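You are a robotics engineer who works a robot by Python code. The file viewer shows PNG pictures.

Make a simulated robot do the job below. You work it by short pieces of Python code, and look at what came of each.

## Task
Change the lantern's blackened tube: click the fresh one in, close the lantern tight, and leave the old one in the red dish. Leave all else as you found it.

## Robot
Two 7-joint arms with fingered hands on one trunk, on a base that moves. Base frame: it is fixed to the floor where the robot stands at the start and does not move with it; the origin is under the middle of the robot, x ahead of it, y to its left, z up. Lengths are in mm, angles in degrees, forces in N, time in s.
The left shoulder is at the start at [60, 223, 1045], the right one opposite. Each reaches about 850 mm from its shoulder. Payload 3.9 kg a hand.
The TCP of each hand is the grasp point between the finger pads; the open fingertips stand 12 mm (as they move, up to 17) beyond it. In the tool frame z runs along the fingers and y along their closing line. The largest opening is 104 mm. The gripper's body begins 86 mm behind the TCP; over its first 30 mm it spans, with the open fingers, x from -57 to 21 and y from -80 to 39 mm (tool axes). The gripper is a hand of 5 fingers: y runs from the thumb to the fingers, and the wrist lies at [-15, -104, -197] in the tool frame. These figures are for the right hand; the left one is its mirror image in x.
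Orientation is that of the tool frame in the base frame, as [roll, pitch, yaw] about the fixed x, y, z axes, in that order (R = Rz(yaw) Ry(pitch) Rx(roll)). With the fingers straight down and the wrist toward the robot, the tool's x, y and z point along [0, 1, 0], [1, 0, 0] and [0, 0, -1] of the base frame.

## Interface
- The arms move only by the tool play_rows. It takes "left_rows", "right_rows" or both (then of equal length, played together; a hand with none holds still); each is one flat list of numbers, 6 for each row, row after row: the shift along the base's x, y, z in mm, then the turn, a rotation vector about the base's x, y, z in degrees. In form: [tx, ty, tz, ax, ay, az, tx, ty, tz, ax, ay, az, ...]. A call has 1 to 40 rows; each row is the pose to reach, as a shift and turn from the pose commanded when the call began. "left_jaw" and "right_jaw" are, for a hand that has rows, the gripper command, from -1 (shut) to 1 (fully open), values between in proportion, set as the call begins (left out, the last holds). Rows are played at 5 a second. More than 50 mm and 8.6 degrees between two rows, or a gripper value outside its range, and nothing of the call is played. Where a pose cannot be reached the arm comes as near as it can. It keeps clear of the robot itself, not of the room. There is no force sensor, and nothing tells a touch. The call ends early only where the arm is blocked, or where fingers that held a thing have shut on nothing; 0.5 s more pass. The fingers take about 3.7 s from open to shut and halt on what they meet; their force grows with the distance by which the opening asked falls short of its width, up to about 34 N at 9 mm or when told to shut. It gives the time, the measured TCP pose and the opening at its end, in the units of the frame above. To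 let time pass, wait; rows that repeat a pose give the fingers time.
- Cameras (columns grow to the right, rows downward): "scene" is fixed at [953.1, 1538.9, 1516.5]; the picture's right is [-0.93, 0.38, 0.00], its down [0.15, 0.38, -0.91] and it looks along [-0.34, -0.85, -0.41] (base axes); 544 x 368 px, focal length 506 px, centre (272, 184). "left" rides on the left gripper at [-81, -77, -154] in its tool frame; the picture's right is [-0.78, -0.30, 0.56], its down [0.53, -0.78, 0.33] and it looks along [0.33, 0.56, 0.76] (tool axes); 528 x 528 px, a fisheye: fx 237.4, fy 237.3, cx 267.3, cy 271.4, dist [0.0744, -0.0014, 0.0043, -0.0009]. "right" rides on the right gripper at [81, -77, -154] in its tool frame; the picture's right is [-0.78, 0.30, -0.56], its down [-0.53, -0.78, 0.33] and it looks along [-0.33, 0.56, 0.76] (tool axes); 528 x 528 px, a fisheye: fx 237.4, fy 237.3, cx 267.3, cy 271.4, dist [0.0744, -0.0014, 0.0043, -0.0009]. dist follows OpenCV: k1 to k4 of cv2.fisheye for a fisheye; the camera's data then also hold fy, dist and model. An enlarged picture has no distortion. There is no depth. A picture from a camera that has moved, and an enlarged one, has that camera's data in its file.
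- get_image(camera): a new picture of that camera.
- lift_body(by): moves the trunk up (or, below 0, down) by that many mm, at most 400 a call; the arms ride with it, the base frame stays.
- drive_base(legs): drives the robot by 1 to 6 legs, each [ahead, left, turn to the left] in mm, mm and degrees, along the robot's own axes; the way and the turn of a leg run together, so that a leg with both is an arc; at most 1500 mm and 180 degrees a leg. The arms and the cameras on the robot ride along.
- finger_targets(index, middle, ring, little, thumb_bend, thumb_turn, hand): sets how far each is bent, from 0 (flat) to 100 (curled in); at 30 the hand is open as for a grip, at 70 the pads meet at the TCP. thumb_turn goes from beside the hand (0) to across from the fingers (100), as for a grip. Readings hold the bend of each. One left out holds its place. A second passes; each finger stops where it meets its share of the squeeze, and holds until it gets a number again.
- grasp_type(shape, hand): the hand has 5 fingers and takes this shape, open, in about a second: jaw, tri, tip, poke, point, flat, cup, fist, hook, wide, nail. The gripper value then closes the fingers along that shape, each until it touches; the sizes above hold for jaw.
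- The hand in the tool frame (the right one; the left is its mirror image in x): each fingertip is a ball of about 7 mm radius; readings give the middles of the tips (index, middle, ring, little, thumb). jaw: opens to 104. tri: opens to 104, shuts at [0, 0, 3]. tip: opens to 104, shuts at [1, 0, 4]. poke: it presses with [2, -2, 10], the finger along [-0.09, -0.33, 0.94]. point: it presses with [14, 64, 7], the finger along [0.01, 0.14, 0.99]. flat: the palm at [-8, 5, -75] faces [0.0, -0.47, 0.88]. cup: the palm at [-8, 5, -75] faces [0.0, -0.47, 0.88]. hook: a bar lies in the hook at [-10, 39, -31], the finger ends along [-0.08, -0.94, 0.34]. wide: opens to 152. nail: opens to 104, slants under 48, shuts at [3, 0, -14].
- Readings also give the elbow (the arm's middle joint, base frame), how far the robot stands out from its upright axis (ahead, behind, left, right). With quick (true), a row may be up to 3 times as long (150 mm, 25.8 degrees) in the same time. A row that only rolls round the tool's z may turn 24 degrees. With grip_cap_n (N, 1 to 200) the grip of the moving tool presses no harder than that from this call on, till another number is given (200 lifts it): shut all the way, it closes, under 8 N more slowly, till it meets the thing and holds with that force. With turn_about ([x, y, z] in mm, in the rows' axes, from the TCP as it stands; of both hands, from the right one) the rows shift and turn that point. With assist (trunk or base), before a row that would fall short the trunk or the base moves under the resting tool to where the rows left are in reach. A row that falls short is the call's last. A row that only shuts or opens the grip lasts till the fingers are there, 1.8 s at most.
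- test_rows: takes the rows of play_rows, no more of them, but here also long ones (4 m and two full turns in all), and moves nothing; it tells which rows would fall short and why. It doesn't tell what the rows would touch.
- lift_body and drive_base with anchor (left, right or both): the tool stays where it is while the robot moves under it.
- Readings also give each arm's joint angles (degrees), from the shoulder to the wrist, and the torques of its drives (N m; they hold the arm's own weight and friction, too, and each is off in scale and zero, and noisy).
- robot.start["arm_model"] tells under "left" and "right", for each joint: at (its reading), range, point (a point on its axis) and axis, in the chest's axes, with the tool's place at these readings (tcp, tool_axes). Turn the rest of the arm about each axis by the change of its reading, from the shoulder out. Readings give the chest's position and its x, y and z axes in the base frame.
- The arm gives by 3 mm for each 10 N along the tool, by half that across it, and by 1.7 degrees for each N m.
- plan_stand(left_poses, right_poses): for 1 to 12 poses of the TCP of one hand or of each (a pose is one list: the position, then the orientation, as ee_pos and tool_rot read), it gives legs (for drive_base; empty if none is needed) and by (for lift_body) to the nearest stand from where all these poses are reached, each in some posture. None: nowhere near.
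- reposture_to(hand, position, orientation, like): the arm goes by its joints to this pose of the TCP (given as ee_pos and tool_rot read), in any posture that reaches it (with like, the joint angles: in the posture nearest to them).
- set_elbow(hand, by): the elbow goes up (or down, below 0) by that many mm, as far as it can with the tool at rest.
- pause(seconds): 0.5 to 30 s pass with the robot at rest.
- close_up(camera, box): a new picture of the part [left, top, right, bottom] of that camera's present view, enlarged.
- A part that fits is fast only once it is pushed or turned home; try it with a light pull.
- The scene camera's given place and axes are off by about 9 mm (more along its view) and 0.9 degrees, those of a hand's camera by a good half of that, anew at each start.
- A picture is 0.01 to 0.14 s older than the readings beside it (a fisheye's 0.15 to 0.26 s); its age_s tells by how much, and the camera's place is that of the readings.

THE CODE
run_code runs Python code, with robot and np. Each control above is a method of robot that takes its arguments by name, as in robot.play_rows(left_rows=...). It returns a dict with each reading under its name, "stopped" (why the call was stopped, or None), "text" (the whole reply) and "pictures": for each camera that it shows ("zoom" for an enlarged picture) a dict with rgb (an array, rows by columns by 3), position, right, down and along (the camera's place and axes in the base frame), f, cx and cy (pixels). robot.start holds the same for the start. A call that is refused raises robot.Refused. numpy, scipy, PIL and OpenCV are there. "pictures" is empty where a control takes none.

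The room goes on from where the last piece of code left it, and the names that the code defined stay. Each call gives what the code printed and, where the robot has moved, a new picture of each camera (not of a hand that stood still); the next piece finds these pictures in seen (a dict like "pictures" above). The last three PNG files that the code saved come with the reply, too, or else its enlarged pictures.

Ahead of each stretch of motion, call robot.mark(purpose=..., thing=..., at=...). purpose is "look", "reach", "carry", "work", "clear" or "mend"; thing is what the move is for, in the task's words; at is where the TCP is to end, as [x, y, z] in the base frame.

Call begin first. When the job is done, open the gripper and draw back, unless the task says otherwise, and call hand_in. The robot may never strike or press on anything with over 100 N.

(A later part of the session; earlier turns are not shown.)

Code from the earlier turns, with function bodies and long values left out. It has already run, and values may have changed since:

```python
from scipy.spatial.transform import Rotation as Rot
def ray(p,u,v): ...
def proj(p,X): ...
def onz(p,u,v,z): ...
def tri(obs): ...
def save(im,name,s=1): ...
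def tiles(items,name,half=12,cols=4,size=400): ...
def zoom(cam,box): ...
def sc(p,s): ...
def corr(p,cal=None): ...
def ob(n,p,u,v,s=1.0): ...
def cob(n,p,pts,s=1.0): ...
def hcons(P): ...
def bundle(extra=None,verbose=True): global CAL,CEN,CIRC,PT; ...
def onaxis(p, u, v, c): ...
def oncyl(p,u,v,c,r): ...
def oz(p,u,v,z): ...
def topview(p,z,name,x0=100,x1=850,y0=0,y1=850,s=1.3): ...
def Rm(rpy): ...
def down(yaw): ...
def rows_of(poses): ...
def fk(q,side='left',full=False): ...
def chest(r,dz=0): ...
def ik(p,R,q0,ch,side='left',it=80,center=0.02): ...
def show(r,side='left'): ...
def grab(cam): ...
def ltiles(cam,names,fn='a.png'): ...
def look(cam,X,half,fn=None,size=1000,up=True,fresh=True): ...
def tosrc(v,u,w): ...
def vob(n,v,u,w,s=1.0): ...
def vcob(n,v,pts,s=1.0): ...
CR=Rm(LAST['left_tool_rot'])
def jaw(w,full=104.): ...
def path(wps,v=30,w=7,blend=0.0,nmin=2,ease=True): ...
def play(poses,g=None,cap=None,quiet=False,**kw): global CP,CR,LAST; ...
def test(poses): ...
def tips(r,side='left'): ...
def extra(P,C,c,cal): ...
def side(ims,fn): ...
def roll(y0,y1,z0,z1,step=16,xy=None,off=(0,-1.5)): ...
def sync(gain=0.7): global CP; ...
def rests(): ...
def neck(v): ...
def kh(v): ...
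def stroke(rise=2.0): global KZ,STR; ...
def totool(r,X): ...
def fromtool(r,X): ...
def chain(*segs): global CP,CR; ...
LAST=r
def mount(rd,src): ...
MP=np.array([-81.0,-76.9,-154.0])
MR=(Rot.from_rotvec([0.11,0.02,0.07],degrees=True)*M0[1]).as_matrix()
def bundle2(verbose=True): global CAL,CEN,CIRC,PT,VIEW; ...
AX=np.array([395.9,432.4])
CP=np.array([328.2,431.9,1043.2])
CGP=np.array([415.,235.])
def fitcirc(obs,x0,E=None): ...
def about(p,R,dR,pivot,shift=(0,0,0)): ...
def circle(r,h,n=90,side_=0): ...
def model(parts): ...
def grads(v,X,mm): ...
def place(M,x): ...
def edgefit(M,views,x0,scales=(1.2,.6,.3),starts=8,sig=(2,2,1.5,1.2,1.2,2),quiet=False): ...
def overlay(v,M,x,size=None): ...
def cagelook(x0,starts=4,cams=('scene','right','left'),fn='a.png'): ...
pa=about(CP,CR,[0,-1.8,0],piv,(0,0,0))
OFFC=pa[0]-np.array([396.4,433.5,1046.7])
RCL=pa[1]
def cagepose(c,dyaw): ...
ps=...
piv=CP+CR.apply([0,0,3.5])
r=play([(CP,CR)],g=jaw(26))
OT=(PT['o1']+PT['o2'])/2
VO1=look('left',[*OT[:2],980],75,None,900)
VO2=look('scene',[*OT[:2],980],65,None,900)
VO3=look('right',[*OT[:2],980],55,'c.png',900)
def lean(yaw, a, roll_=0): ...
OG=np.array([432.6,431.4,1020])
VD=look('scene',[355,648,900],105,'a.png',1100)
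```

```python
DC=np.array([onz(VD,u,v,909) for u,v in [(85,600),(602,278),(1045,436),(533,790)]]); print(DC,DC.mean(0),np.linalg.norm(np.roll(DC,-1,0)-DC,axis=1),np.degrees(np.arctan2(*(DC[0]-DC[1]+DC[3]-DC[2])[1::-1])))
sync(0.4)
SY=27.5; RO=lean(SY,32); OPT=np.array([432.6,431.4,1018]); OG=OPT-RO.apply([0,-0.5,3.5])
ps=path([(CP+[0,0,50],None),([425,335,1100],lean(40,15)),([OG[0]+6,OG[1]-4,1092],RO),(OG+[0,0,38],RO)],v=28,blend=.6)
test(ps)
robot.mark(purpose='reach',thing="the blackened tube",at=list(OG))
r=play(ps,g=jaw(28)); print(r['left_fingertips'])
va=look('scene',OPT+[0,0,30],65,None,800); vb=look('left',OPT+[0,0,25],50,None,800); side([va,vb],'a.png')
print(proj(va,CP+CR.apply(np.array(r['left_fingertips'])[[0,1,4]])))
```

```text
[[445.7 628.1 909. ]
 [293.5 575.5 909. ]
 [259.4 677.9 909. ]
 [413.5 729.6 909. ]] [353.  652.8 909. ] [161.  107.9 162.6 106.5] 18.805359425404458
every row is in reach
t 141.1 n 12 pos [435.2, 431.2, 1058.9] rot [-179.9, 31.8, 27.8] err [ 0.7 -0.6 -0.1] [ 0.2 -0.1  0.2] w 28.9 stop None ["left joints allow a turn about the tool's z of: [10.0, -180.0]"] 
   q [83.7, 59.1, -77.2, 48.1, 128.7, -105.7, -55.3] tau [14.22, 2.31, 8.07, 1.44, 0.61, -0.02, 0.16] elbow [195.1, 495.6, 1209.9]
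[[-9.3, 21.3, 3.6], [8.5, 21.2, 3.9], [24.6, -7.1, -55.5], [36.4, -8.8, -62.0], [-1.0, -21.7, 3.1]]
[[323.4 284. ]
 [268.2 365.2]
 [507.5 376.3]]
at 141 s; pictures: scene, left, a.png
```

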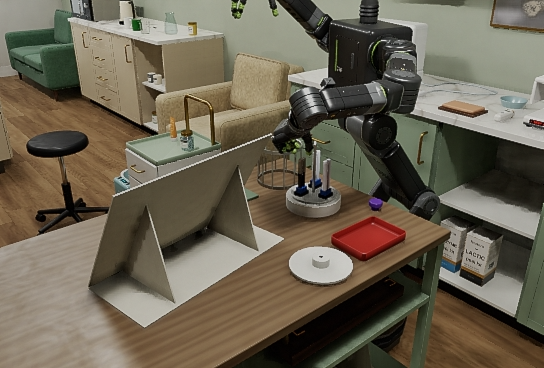

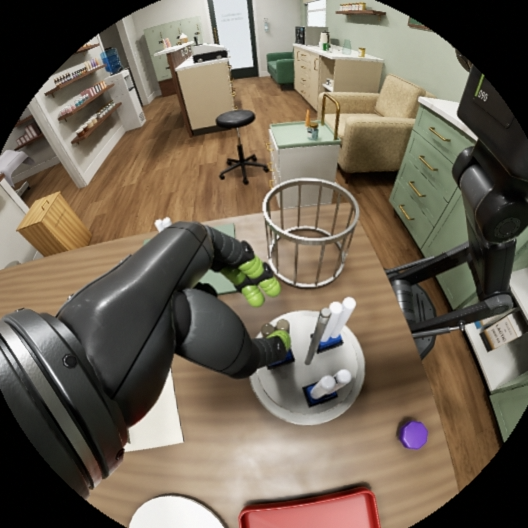

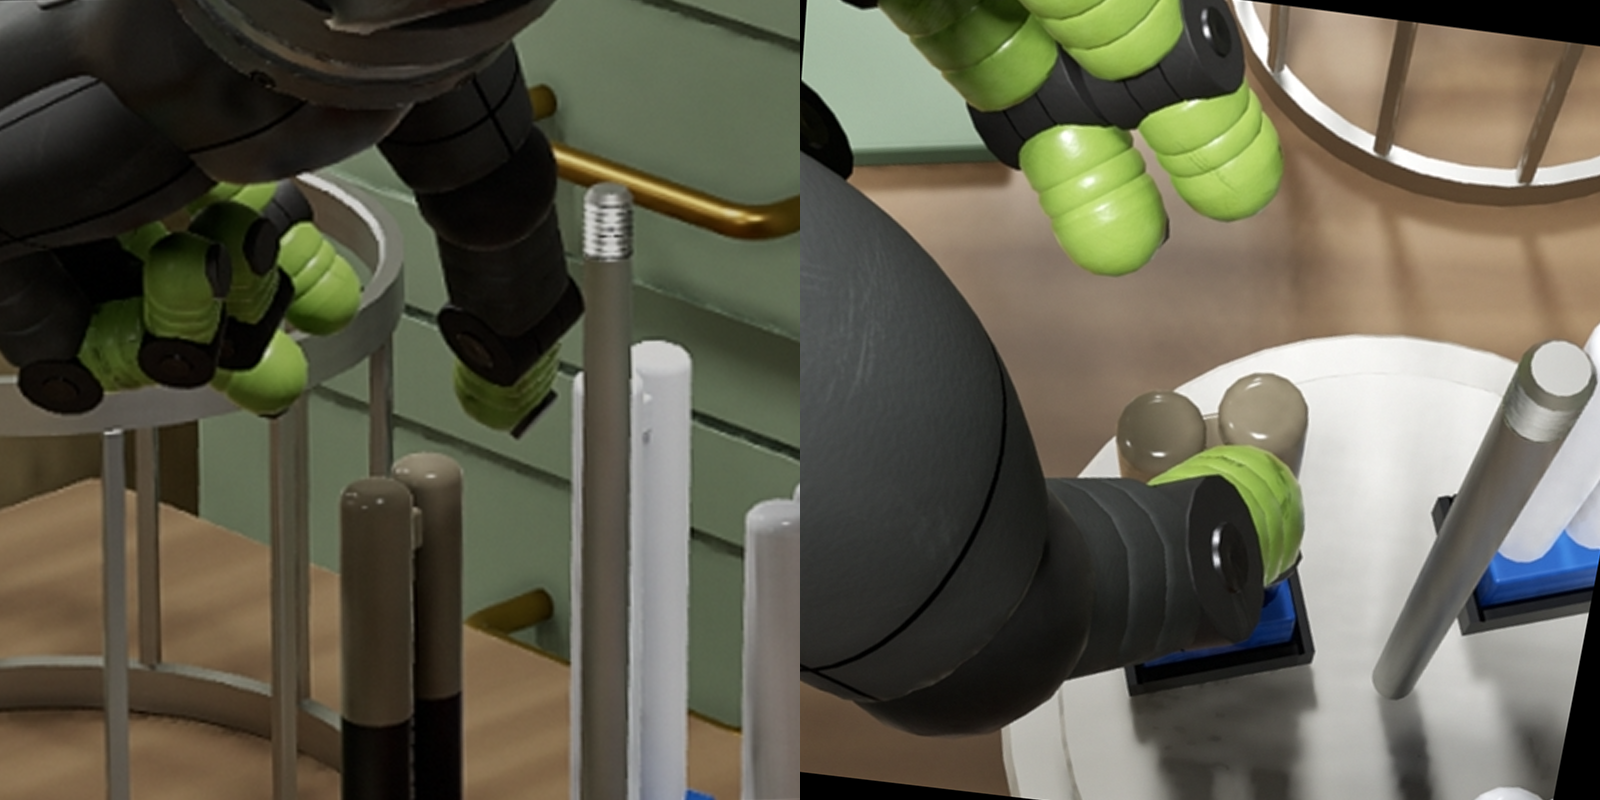

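```python
print([onz(vb,u,w,1035) for u,w in [(361,420),(463,403)]])
r=play(path([(OG,RO)],v=14))
r=play([(CP,CR)],g=-1,cap=24); print(r['left_fingertips']); RO0=r
va=look('scene',[*OPT[:2]-[20,0],975],100,None,800); vla=look('left',OPT,50,None,800)
robot.mark(purpose='work',thing="the blackened tube",at=list(OG+[0,0,25]))
r=play(path([(OG+[0,0,8],RO)],v=2)); print(r['left_fingertips'])
vb=look('scene',[*OPT[:2]-[20,0],975],100,None,800); vlb=look('left',OPT+[0,0,8],50,None,800); side([va,vb],'a.png'); side([vla,vlb],'b.png')
```

```text
[array([ 437.6,  432.5, 1035. ]), array([ 425.6,  426.3, 1035. ])]
t 142.3 n 4 pos [434.8, 430.7, 1019.9] rot [-179.8, 32.0, 27.8] err [ 0.3 -1.1 -1.1] [0.2 0.1 0.2] w 28.9 stop None ["left joints allow a turn about the tool's z of: [10.0, -190.0]"] 
   q [78.9, 58.8, -76.7, 47.6, 128.5, -102.9, -58.6] tau [14.31, 3.58, 7.97, 1.58, 0.58, -0.07, 0.13] elbow [195.9, 490.4, 1192.0]
t 144.3 n 1 pos [434.0, 431.8, 1020.7] rot [179.8, 32.0, 27.4] err [-0.5 -0.  -0.3] [-0.2 -0.1  0. ] w 6.4 stop None ["left joints allow a turn about the tool's z of: [10.0, -190.0]"] 
   q [78.9, 58.5, -76.6, 46.7, 128.6, -103.3, -59.1] tau [13.33, 4.0, 6.82, 0.91, 0.15, 0.08, 0.09] elbow [199.2, 492.9, 1195.4]
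[[-4.3, 8.5, 3.3], [12.5, 8.5, 2.9], [25.0, -7.5, -61.5], [35.9, -7.7, -67.9], [1.3, -11.6, 2.4]]
t 146.0 n 6 pos [434.9, 432.3, 1028.8] rot [-179.9, 31.9, 27.7] err [ 0.4  0.5 -0.2] [ 0.1 -0.   0.1] w 5.7 stop None ["left joints allow a turn about the tool's z of: [10.0, -180.0]"] 
   q [79.7, 58.8, -76.2, 47.4, 128.3, -103.7, -58.0] tau [14.63, 2.6, 7.38, 1.04, 0.55, -0.3, 0.14] elbow [197.3, 493.2, 1196.5]
[[-9.2, 8.2, 3.7], [9.6, 10.5, 4.3], [25.3, -3.8, -65.8], [37.5, -5.5, -69.9], [0.6, -12.0, 1.7]]
at 146 s; pictures: scene, left, a.png, b.png
```

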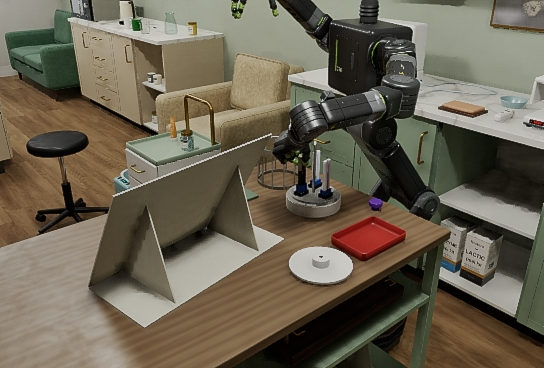

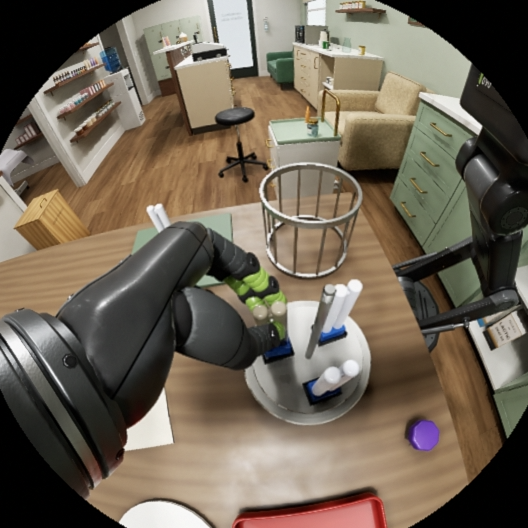

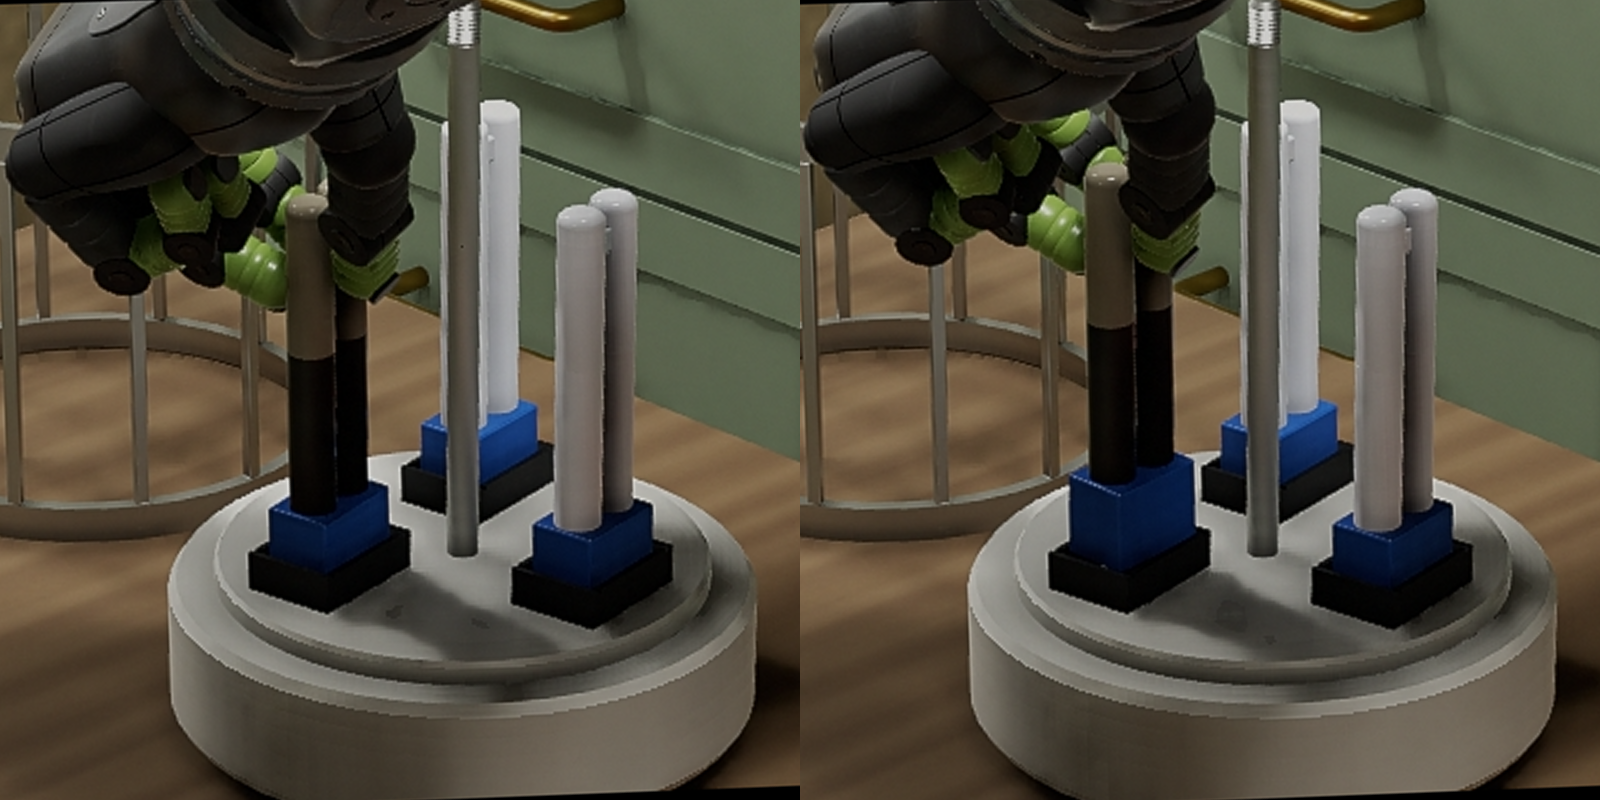

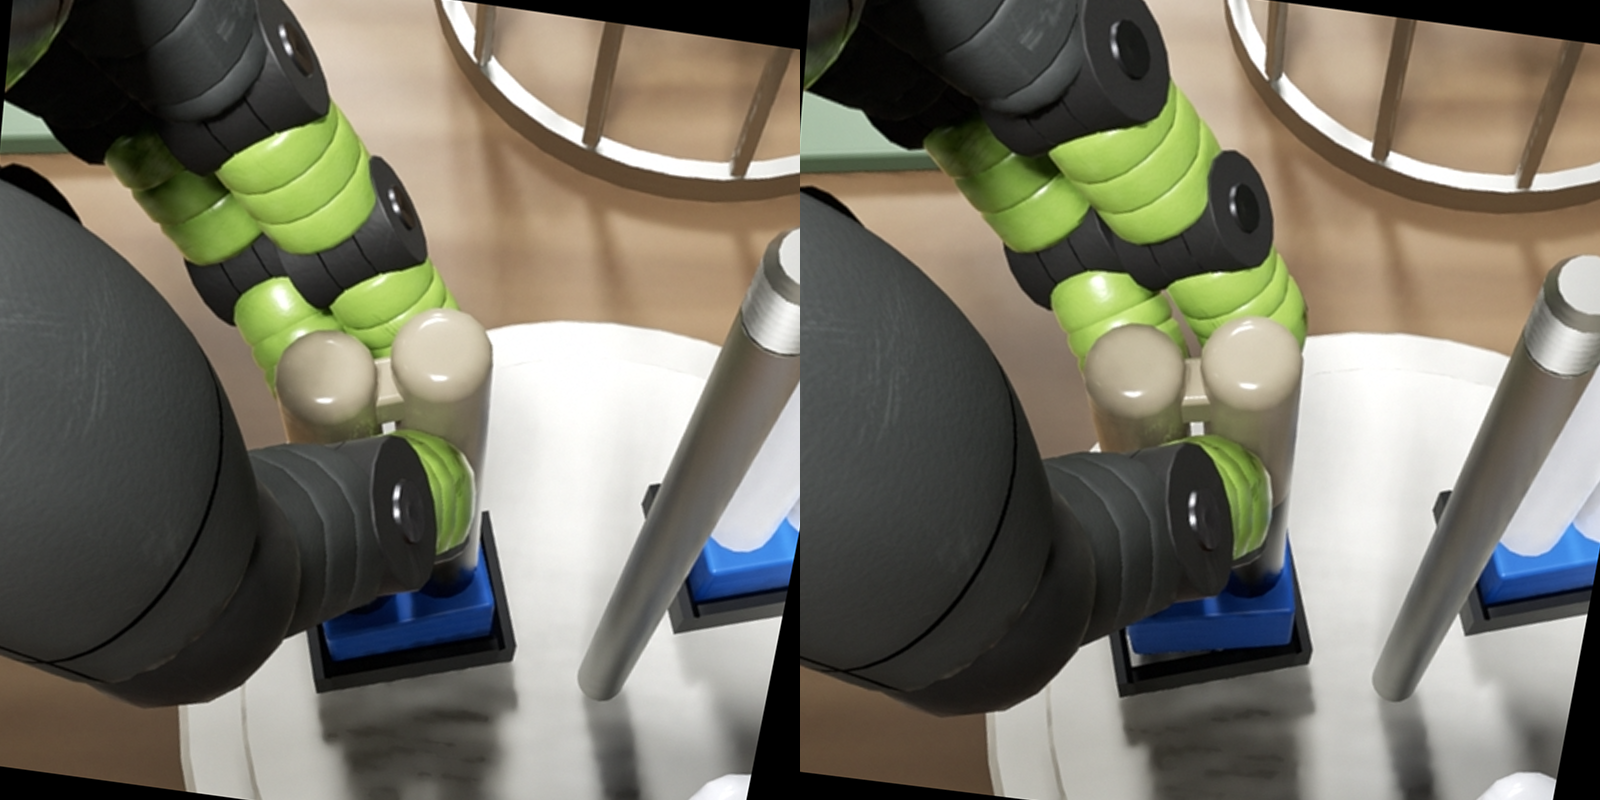

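```python
DU=np.array([np.cos(np.radians(18.8)),np.sin(np.radians(18.8)),0]); DCEN=np.array([353,652.8,0])
RD=lean(18.8,-55,6); print('cam offset',RD.apply(MP), lean(18.8,-55,-6).apply(MP))
if RD.apply(MP)[2]<lean(18.8,-55,-6).apply(MP)[2]: RD=lean(18.8,-55,-6)
DPT=DCEN-DU*24+[0,0,908.0]; DG=DPT-RD.apply([0,-0.5,3.5])
bot=RO.inv().apply([0,0,-87.7])+[0,-.5,3.5]
print(DG,'base end',DG+RD.apply(bot),'cam',DG+RD.apply(MP))
c0=CP.copy()
ps=chain(([(c0+[0,0,14],None)],dict(v=7,ease=False)),
         ([(c0+[2,2,86],lean(SY,12)),([392,580,1090],lean(22,-25)),(DG+[0,0,80],RD),(DG+[0,0,22],RD)],dict(v=28,w=7,blend=.7)))
test(ps)
robot.mark(purpose='carry',thing="the blackened tube",at=list(DG))
r=play(ps,cap=16); print(r['left_fingertips'])
va=look('scene',DPT+[-60,0,30],170,'a.png',1000); vl=look('left',DPT+DU*30+[0,0,20],75,'b.png',900)
```

```text
cam offset [-187.3   14.6   29.9] [-188.8   18.9   13.8]
[327.8 643.5 909.9] base end [413.  673.7 903.4] cam [140.5 658.1 939.8]
every row is in reach
t 151.1 n 19 pos [329.1, 643.5, 932.2] rot [-170.0, -54.9, 10.8] err [1.3 0.  0.3] [-0.2 -0.4  0.2] w 6.1 stop None ["left joints allow a turn about the tool's z of: [190.0, -80.0]"] 
   q [120.6, 116.2, -131.0, 82.3, 140.1, -47.4, -154.0] tau [2.0, -11.67, 10.08, 2.09, 0.57, 0.37, 0.15] elbow [-96.3, 524.2, 1150.9]
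[[-9.8, 7.8, 3.7], [9.5, 8.9, 2.4], [25.3, -3.8, -65.8], [37.5, -5.5, -69.9], [-0.6, -13.0, 2.9]]
at 151 s; pictures: scene, left, a.png, b.png
```

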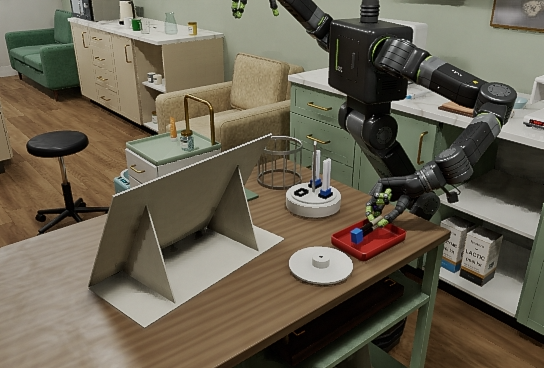

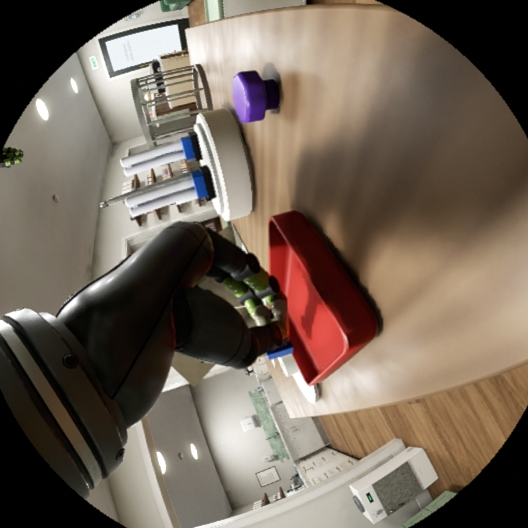

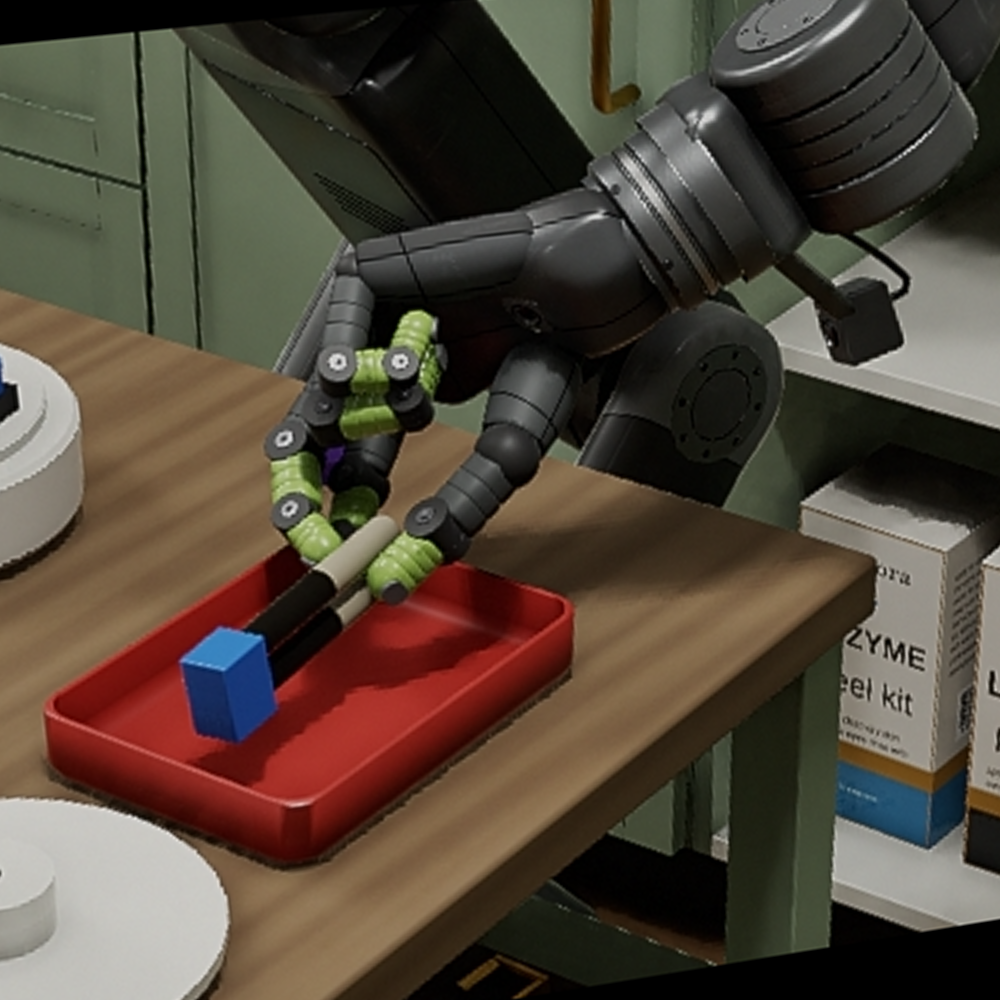

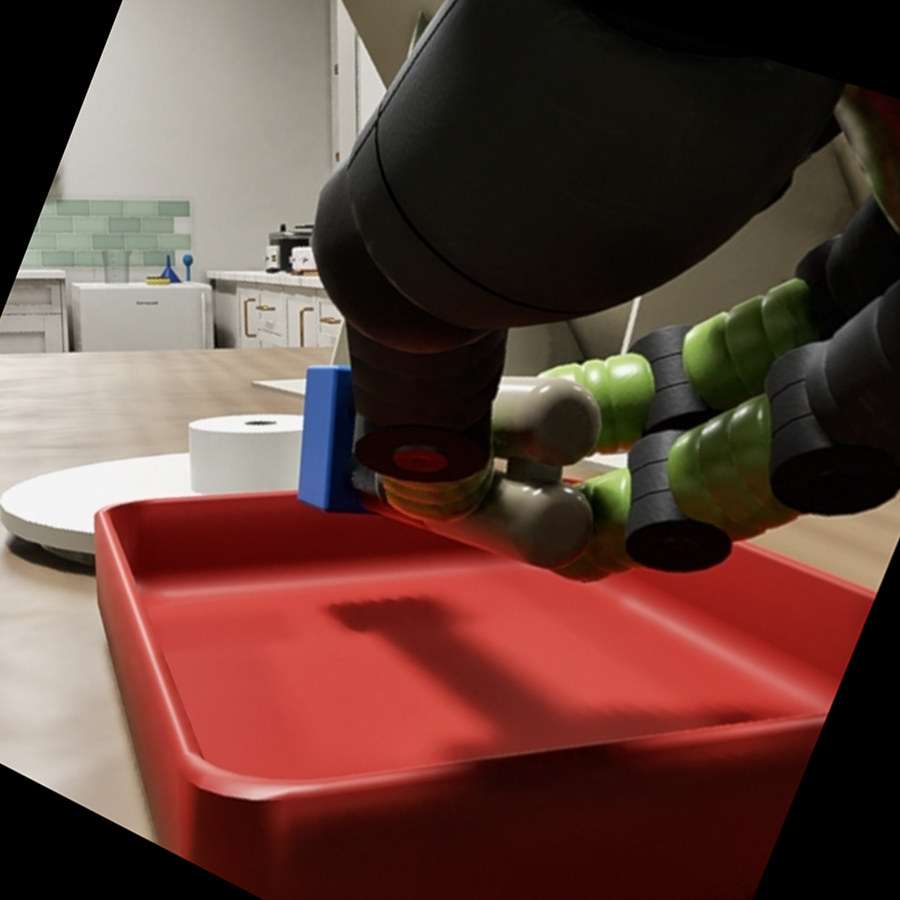

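```python
X,e=tri([(va,235,744),(vl,298,501)]); X2,e2=tri([(va,222,672),(vl,308,368)]); print(X,e,X2,e2)
Xt=totool(LAST,X)
DV=np.array([-DU[1],DU[0],0])
RD2=lean(18.8,-55,0.5); DG2=DCEN-DU*24+DV*7+[0,0,908]-RD2.apply([0,-.5,3.5])
low=(DG2+RD2.apply(Xt)); print('corner would be',low,'u',(low-DCEN)@DU)
DG2[2]+=889.3-low[2]; print(DG2,'index tip bottom',(DG2+RD2.apply(LAST['left_fingertips'][0]))[2]-7)
DG2[2]=max(DG2[2],907.5)
r=play(path([(DG2+[0,0,8],RD2),(DG2,RD2)],v=5,w=3)); print(r['left_fingertips'])
vl=look('left',DPT+DU*30,75,None,800); va=look('scene',DPT+DU*30,80,None,800); side([va,vl],'a.png')
```

```text
[406.4 685.2 910.4] [np.float64(0.1128711594655527), np.float64(0.11287115946584003)] [409.2 683.3 937.2] [np.float64(0.29059342190072324), np.float64(0.29059342190027837)]
corner would be [403.5 689.8 886.5] u 59.702221159508944
[325.5 650.3 912.8] index tip bottom 895.572296956056
t 152.8 n 6 pos [326.0, 650.9, 912.0] rot [-179.6, -55.2, 18.6] err [ 0.5  0.6 -0.8] [-0.2 -0.3  0.1] w 6.2 stop None ["left joints allow a turn about the tool's z of: [220.0, -80.0]"] 
   q [137.2, 120.9, -137.7, 74.5, 134.2, -57.2, -152.7] tau [2.06, -15.14, 10.18, 3.27, 0.59, 0.04, 0.22] elbow [-82.6, 510.3, 1102.4]
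[[-8.8, 8.0, 4.7], [9.5, 8.9, 2.4], [25.3, -3.8, -65.8], [37.5, -5.5, -69.9], [0.7, -13.2, 3.1]]
at 153 s; pictures: scene, left, a.png
```

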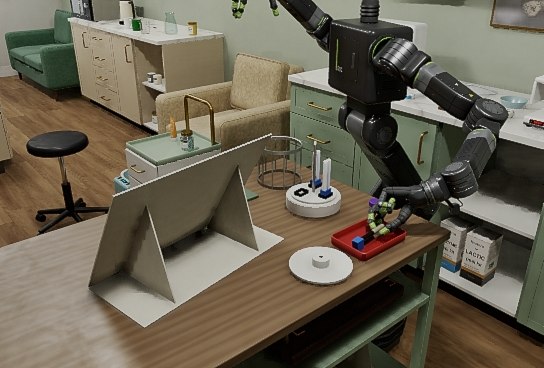

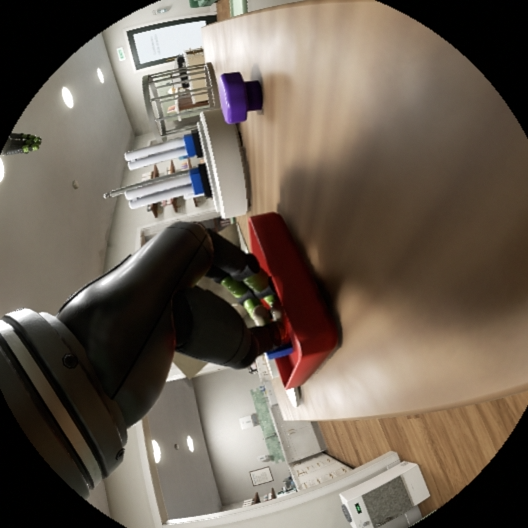

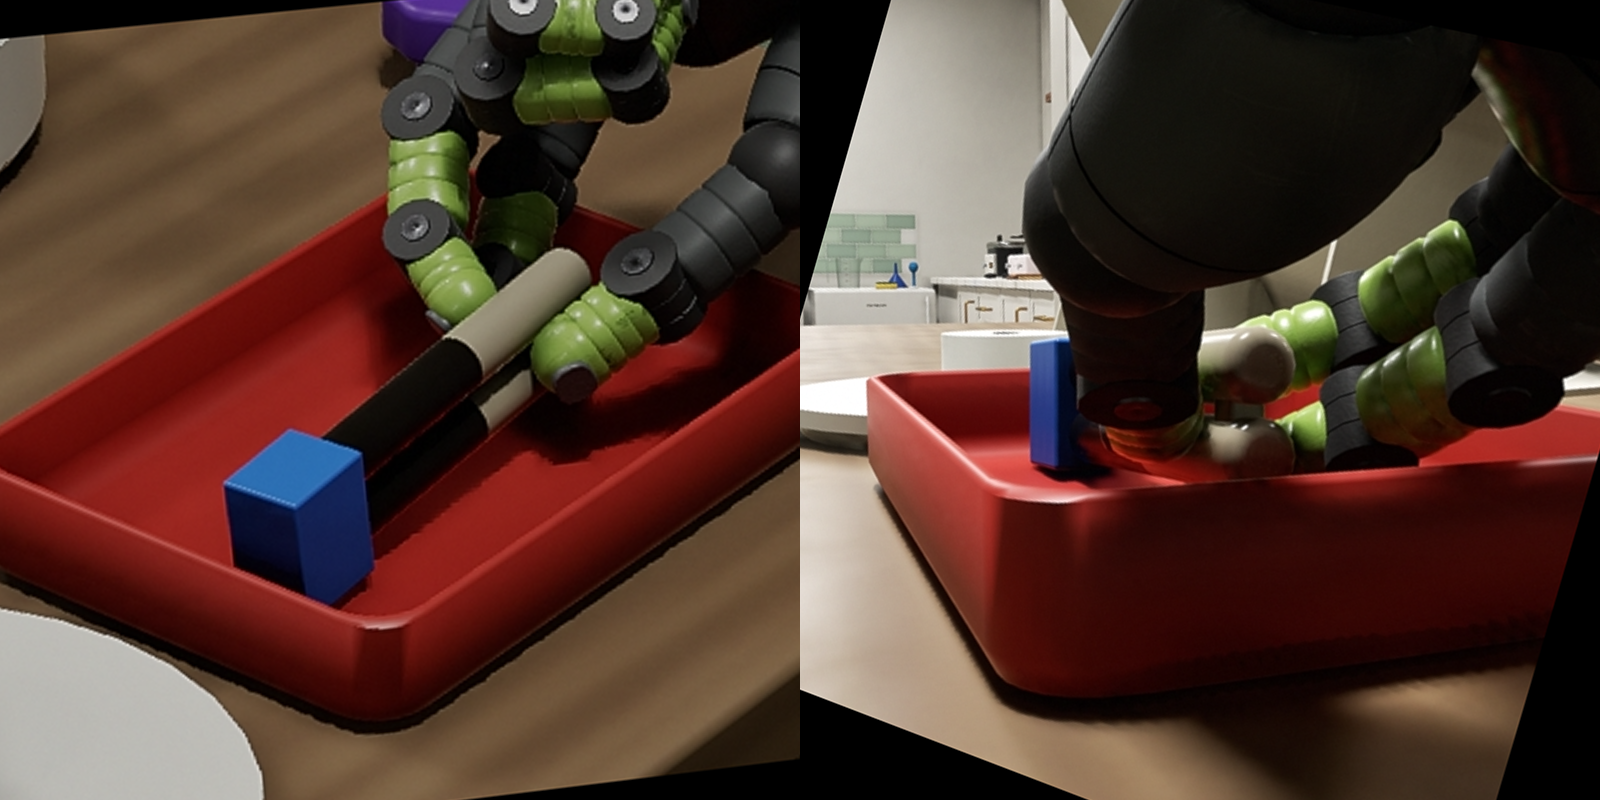

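```python
robot.mark(purpose='clear',thing="the blackened tube",at=list(CP+[0,0,60]))
r=play([(CP+[0,0,-2],CR),(CP+[0,0,-3.5],CR)],g=jaw(28))
va=look('scene',DPT+DU*30,80,None,800); vs=look('scene',[432.6,431.4,935],30,None,800); side([va,vs],'a.png')
vr=look('right',[432.6,431.4,935],30,None,800); FT=(PT['ft1']+PT['ft2'])/2; vf=look('right',[*FT[:2],950],55,None,800); side([vr,vf],'b.png')
print(FT,np.degrees(np.arctan2(*(PT['ft2']-PT['ft1'])[1::-1])),np.degrees(np.arctan2(*(PT['f3']-PT['f1'])[1::-1])))
```

```text
t 153.6 n 2 pos [326.4, 650.9, 909.4] rot [-179.4, -55.2, 18.4] err [0.9 0.6 0.1] [-0.1 -0.2  0.1] w 12.8 stop None ["left joints allow a turn about the tool's z of: [220.0, -80.0]"] 
   q [140.3, 122.5, -137.7, 74.2, 130.5, -58.7, -151.4] tau [1.11, -16.81, 9.35, 3.63, 0.61, 0.22, 0.2] elbow [-82.5, 508.1, 1092.6]
[635.3 282.5 997.8] 19.032460846599957 19.176885428259986
at 154 s; pictures: scene, left, a.png, b.png
```

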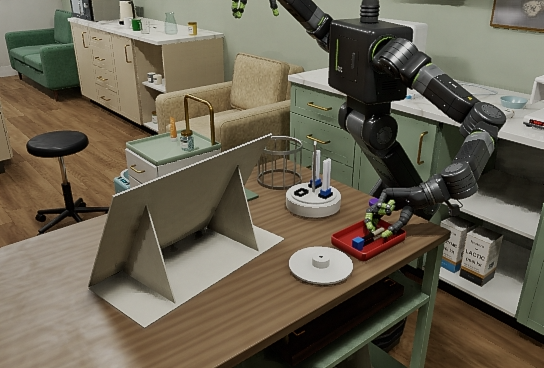

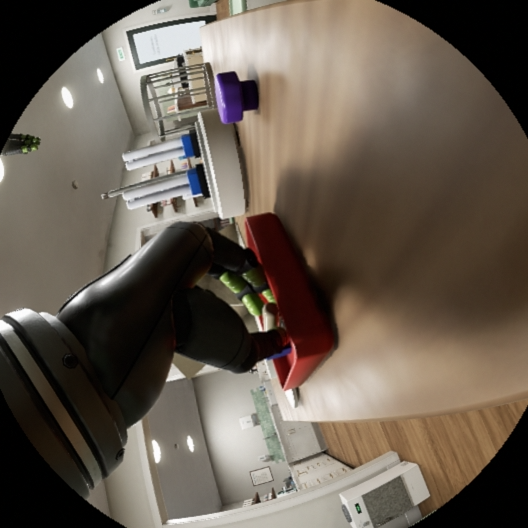

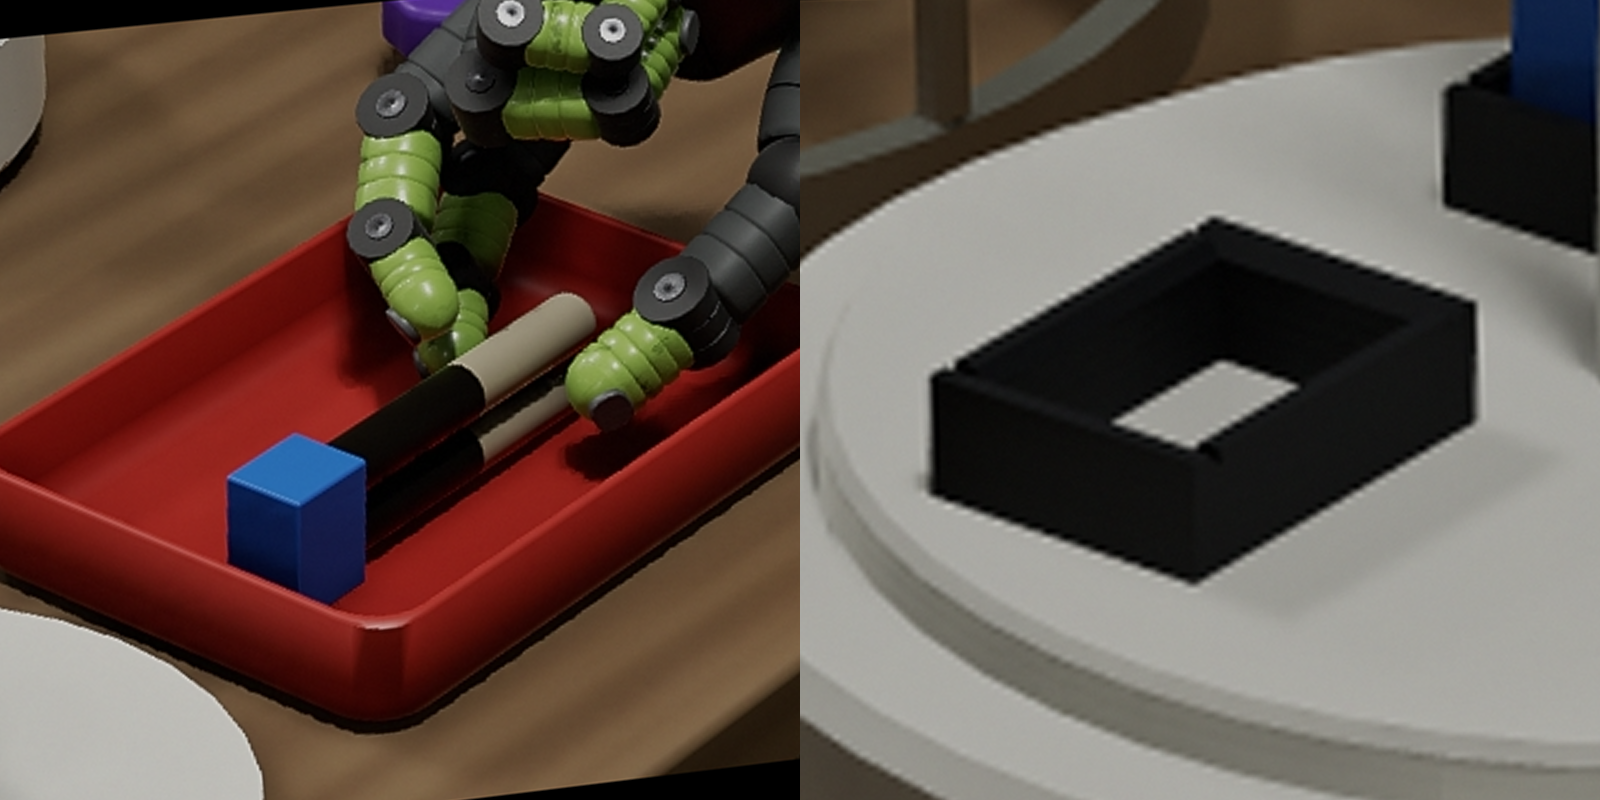

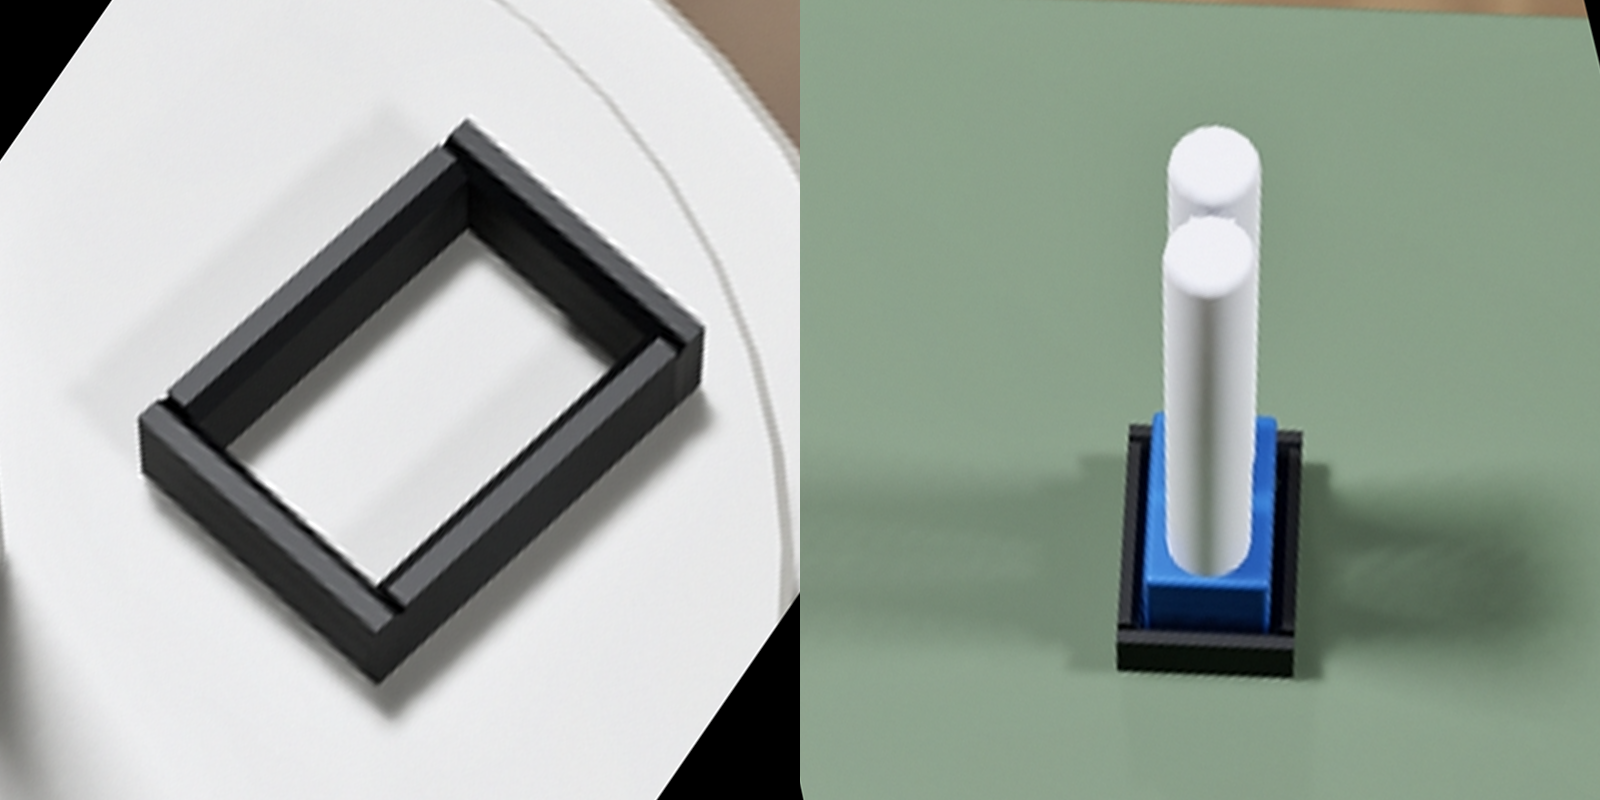

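```python
SOCK_S=vs; SOCK_R=vr
sync(0.4)
FY=19.1; FPT=np.array([635.3,282.5,980.0])
def tofresh(a):
    RF=lean(FY,a); FG=FPT-RF.apply([0,-1.5,3.5])
    return RF,FG,path([(CP+[-4,-1,55],None),([335,585,1110],lean(20,-30)),([470,385,1125],lean(20,-15)),([*(FG[:2]+[-12,-2]),1065],RF),(FG+[0,0,36],RF)],v=34,w=7,blend=.7)
for a in (0,-5,-10):
    RF,FG,ps=tofresh(a); q=LAST['left_joint angles']; dmin=1e9
    for p_,R_ in ps+[(FG,RF)]:
        q,ep,er,el=ik(p_,R_,q,chest(LAST),it=15,center=0.005)
        for X,rad in (([15,-104,-197],50),([15,-71,-153],36),([18,-20,-105],45),([30,20,-45],35),([0,0,0],20)):
            Xb=p_+R_.apply(X)
            for A,B in ((PT['btl'],PT['bbl']),(PT['btl'],PT['btr'])):
                t=np.clip((Xb-A)@(B-A)/((B-A)@(B-A)),0,1); dmin=min(dmin,np.linalg.norm(Xb-A-t*(B-A))-rad)
    print(a,q,round(ep,1),el,'board clearance',round(dmin),len(ps)); test(ps+[(FG,RF)])
```

```text
0 [ 83.5  24.7 -74.7  21.5 112.3 -79.7 -78.7] 0.0 [ 315.5  344.7 1193.8] board clearance 100 23
every row is in reach
-5 [ 81.7  32.3 -75.9  37.9 111.3 -72.  -73.4] 0.0 [ 296.1  384.  1186.8] board clearance 101 23
every row is in reach
-10 [ 80.7  37.1 -77.   48.2 109.6 -65.5 -70.8] 0.0 [ 281.4  407.3 1184.2] board clearance 103 23
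every row is in reach
at 154 s; pictures: scene
```

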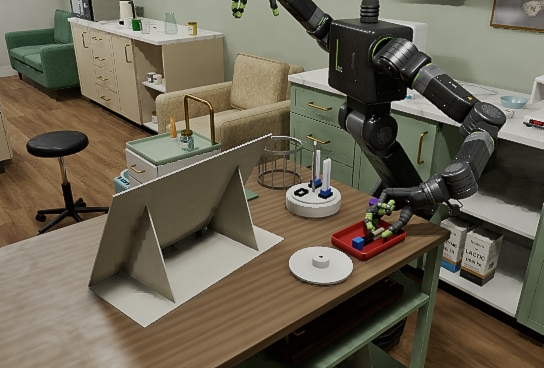

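```python
RF,FG,ps=tofresh(-2)
robot.mark(purpose='reach',thing="the fresh tube",at=list(FG))
r=play(ps,g=jaw(28)); print(r['left_fingertips'])
vl=look('left',FPT+[0,0,0],60,None,800); vr=look('right',FPT+[0,0,10],60,None,800); side([vl,vr],'a.png')
print('pred tube tops',proj(vl,[PT['ft1'],PT['ft2'],PT['f1'],PT['h1']]),proj(vr,[PT['ft1'],PT['h1']]),'tips',proj(vr,CP+CR.apply(np.array(r['left_fingertips'])[[0,1,4]])))
```

```text
t 159.7 n 23 pos [636.8, 282.7, 1020.1] rot [179.9, -2.0, 19.2] err [1.1 1.7 0.6] [-0.1 -0.   0.1] w 26.8 stop None ["left joints allow a turn about the tool's z of: [0.0, -170.0]"] 
   q [91.4, 30.8, -95.6, 33.4, 129.6, -73.7, -75.0] tau [19.82, -0.72, 6.81, -0.54, 0.49, 0.23, 0.12] elbow [304.9, 374.9, 1231.2]
[[-8.1, 20.7, 4.0], [8.8, 20.5, 4.0], [25.2, -7.2, -55.9], [36.2, -9.0, -62.6], [0.7, -22.6, 3.5]]
pred tube tops [[432.9 365.2]
 [368.2 304.7]
 [411.6 651.7]
 [409.  720.5]] [[398.3 413. ]
 [321.3 771.3]] tips [[552.4 365.2]
 [553.3 263.3]
 [254.5 300.7]]
at 160 s; pictures: scene, left, a.png
```

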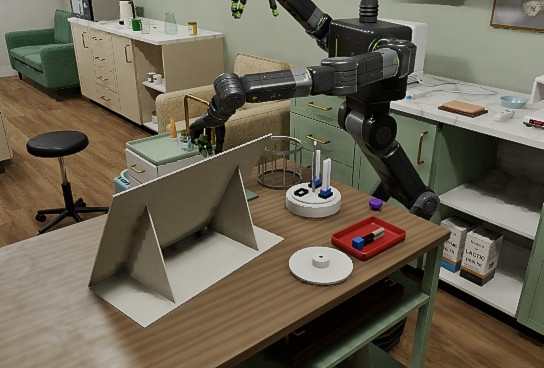

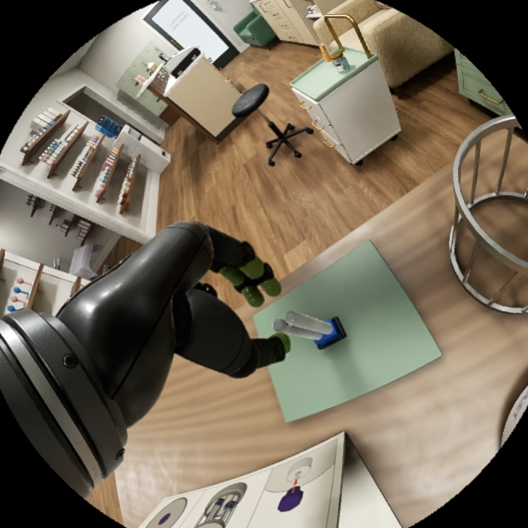

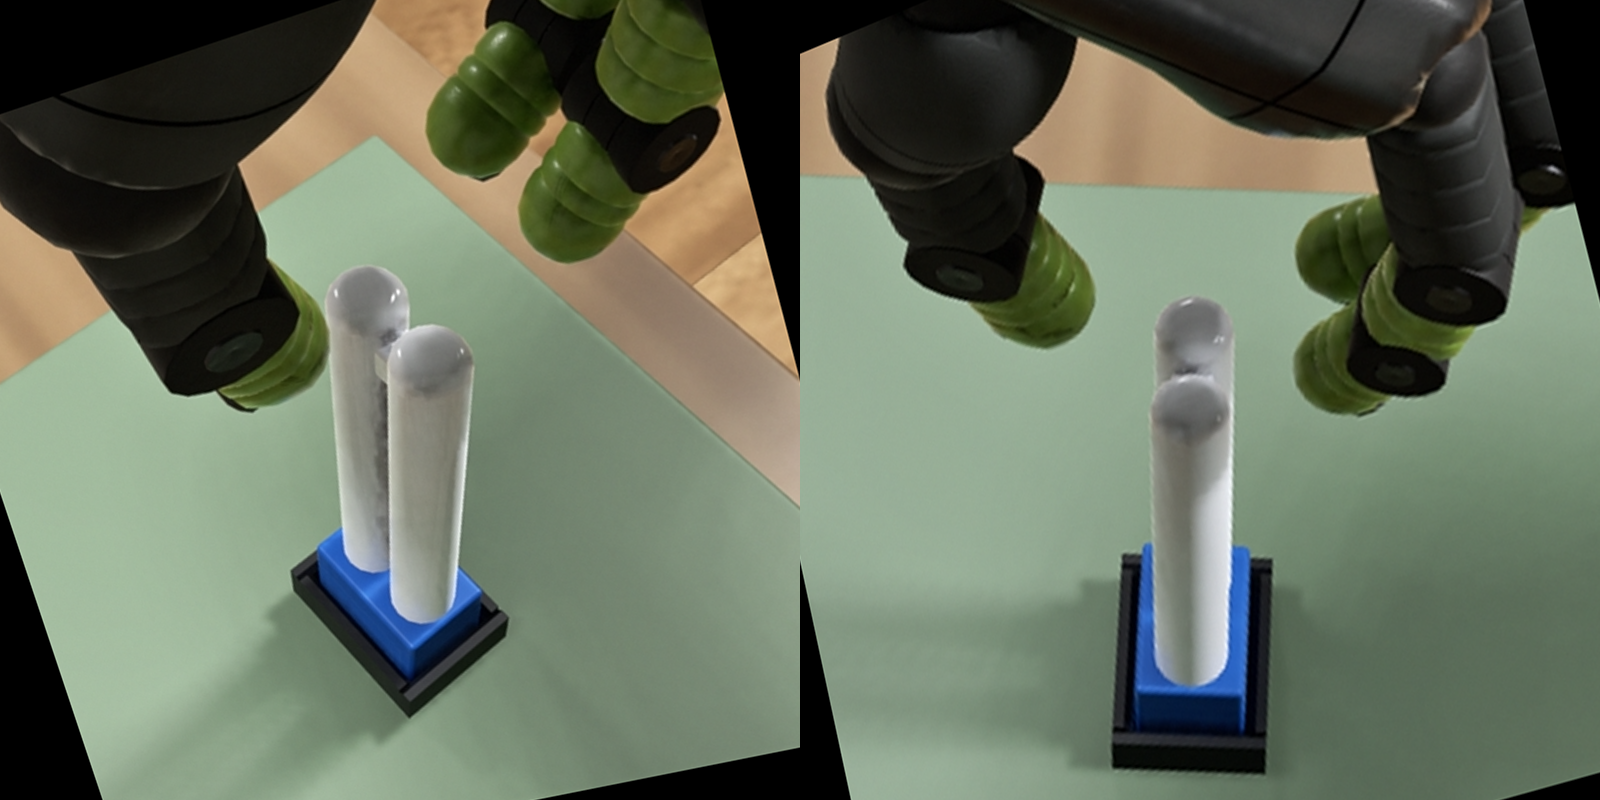

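```python
def handof(v):
    s=v['src']; Rc=Rot.from_matrix(np.stack([s['right'],s['down'],s['along']],1)); Rt=Rc*Rot.from_matrix(MR).inv()
    return np.array(s['position'])-Rt.apply(MP),Rt
hp_,hR=handof(vl)
top=(onz(vl,431,357,hp_[2]-21.7)+onz(vl,368,296,hp_[2]-21.7))/2
d=(top-hp_)[:2]-(FPT-FG)[:2]; print('hand',hp_,'top',top,'shift needed',d)
sh=np.clip(d*0.6,-1.5,1.5)
r=play(path([(FG+[*sh,0],RF)],v=14))
r=play([(CP,CR)],g=-1,cap=22); print(r['left_fingertips'])
VF0=look('left',FPT+[0,0,-25],65,None,800)
robot.mark(purpose='carry',thing="the fresh tube",at=[433,430,1021])
r=play(path([(CP+[0,0,20],None)],v=5)); print(r['left_fingertips'])
VF1=look('left',FPT+[0,0,-5],65,None,800); side([VF0,VF1],'a.png'); vr=look('right',FPT+[0,0,-20],65,'b.png',800)
```

```text
hand [ 636.   281.3 1019.6] top [636.6 282.1 997.9] shift needed [ 0.9 -0.7]
t 160.9 n 4 pos [636.5, 281.9, 983.5] rot [179.9, -2.0, 19.2] err [0.3 1.3 0. ] [-0.1 -0.   0.1] w 26.8 stop None ["left joints allow a turn about the tool's z of: [0.0, -50.0]"] 
   q [88.8, 30.0, -98.7, 32.0, 133.2, -70.8, -78.2] tau [19.65, -0.52, 6.75, -0.83, 0.44, 0.2, 0.09] elbow [310.8, 369.0, 1213.3]
t 162.9 n 1 pos [636.4, 281.7, 983.5] rot [179.8, -1.9, 19.1] err [0.2 1.1 0. ] [-0.2  0.  -0. ] w 4.4 stop None ["left joints allow a turn about the tool's z of: [0.0, -50.0]"] 
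   q [88.8, 30.0, -98.7, 31.9, 133.2, -70.9, -78.3] tau [19.82, -0.18, 6.15, -1.1, 0.39, 0.3, 0.11] elbow [310.8, 369.0, 1213.3]
[[-7.8, 9.5, 4.5], [8.2, 9.8, 3.8], [24.5, -7.2, -61.4], [36.1, -7.8, -68.0], [-0.3, -12.1, 2.5]]
t 164.4 n 6 pos [636.8, 279.9, 1002.6] rot [179.9, -2.1, 19.1] err [ 0.6 -0.7 -0.9] [-0.1 -0.1 -0. ] w 4.3 stop None ["left joints allow a turn about the tool's z of: [0.0, -170.0]"] 
   q [90.6, 30.5, -98.3, 33.1, 132.3, -72.0, -76.5] tau [20.47, 0.52, 6.66, -0.46, 0.41, 0.34, 0.18] elbow [300.9, 372.5, 1222.4]
[[-7.8, 8.6, 3.8], [9.8, 9.9, 3.7], [25.4, -5.2, -65.1], [37.0, -6.6, -70.9], [0.4, -11.6, 2.9]]
at 164 s; pictures: scene, left, a.png, b.png
```

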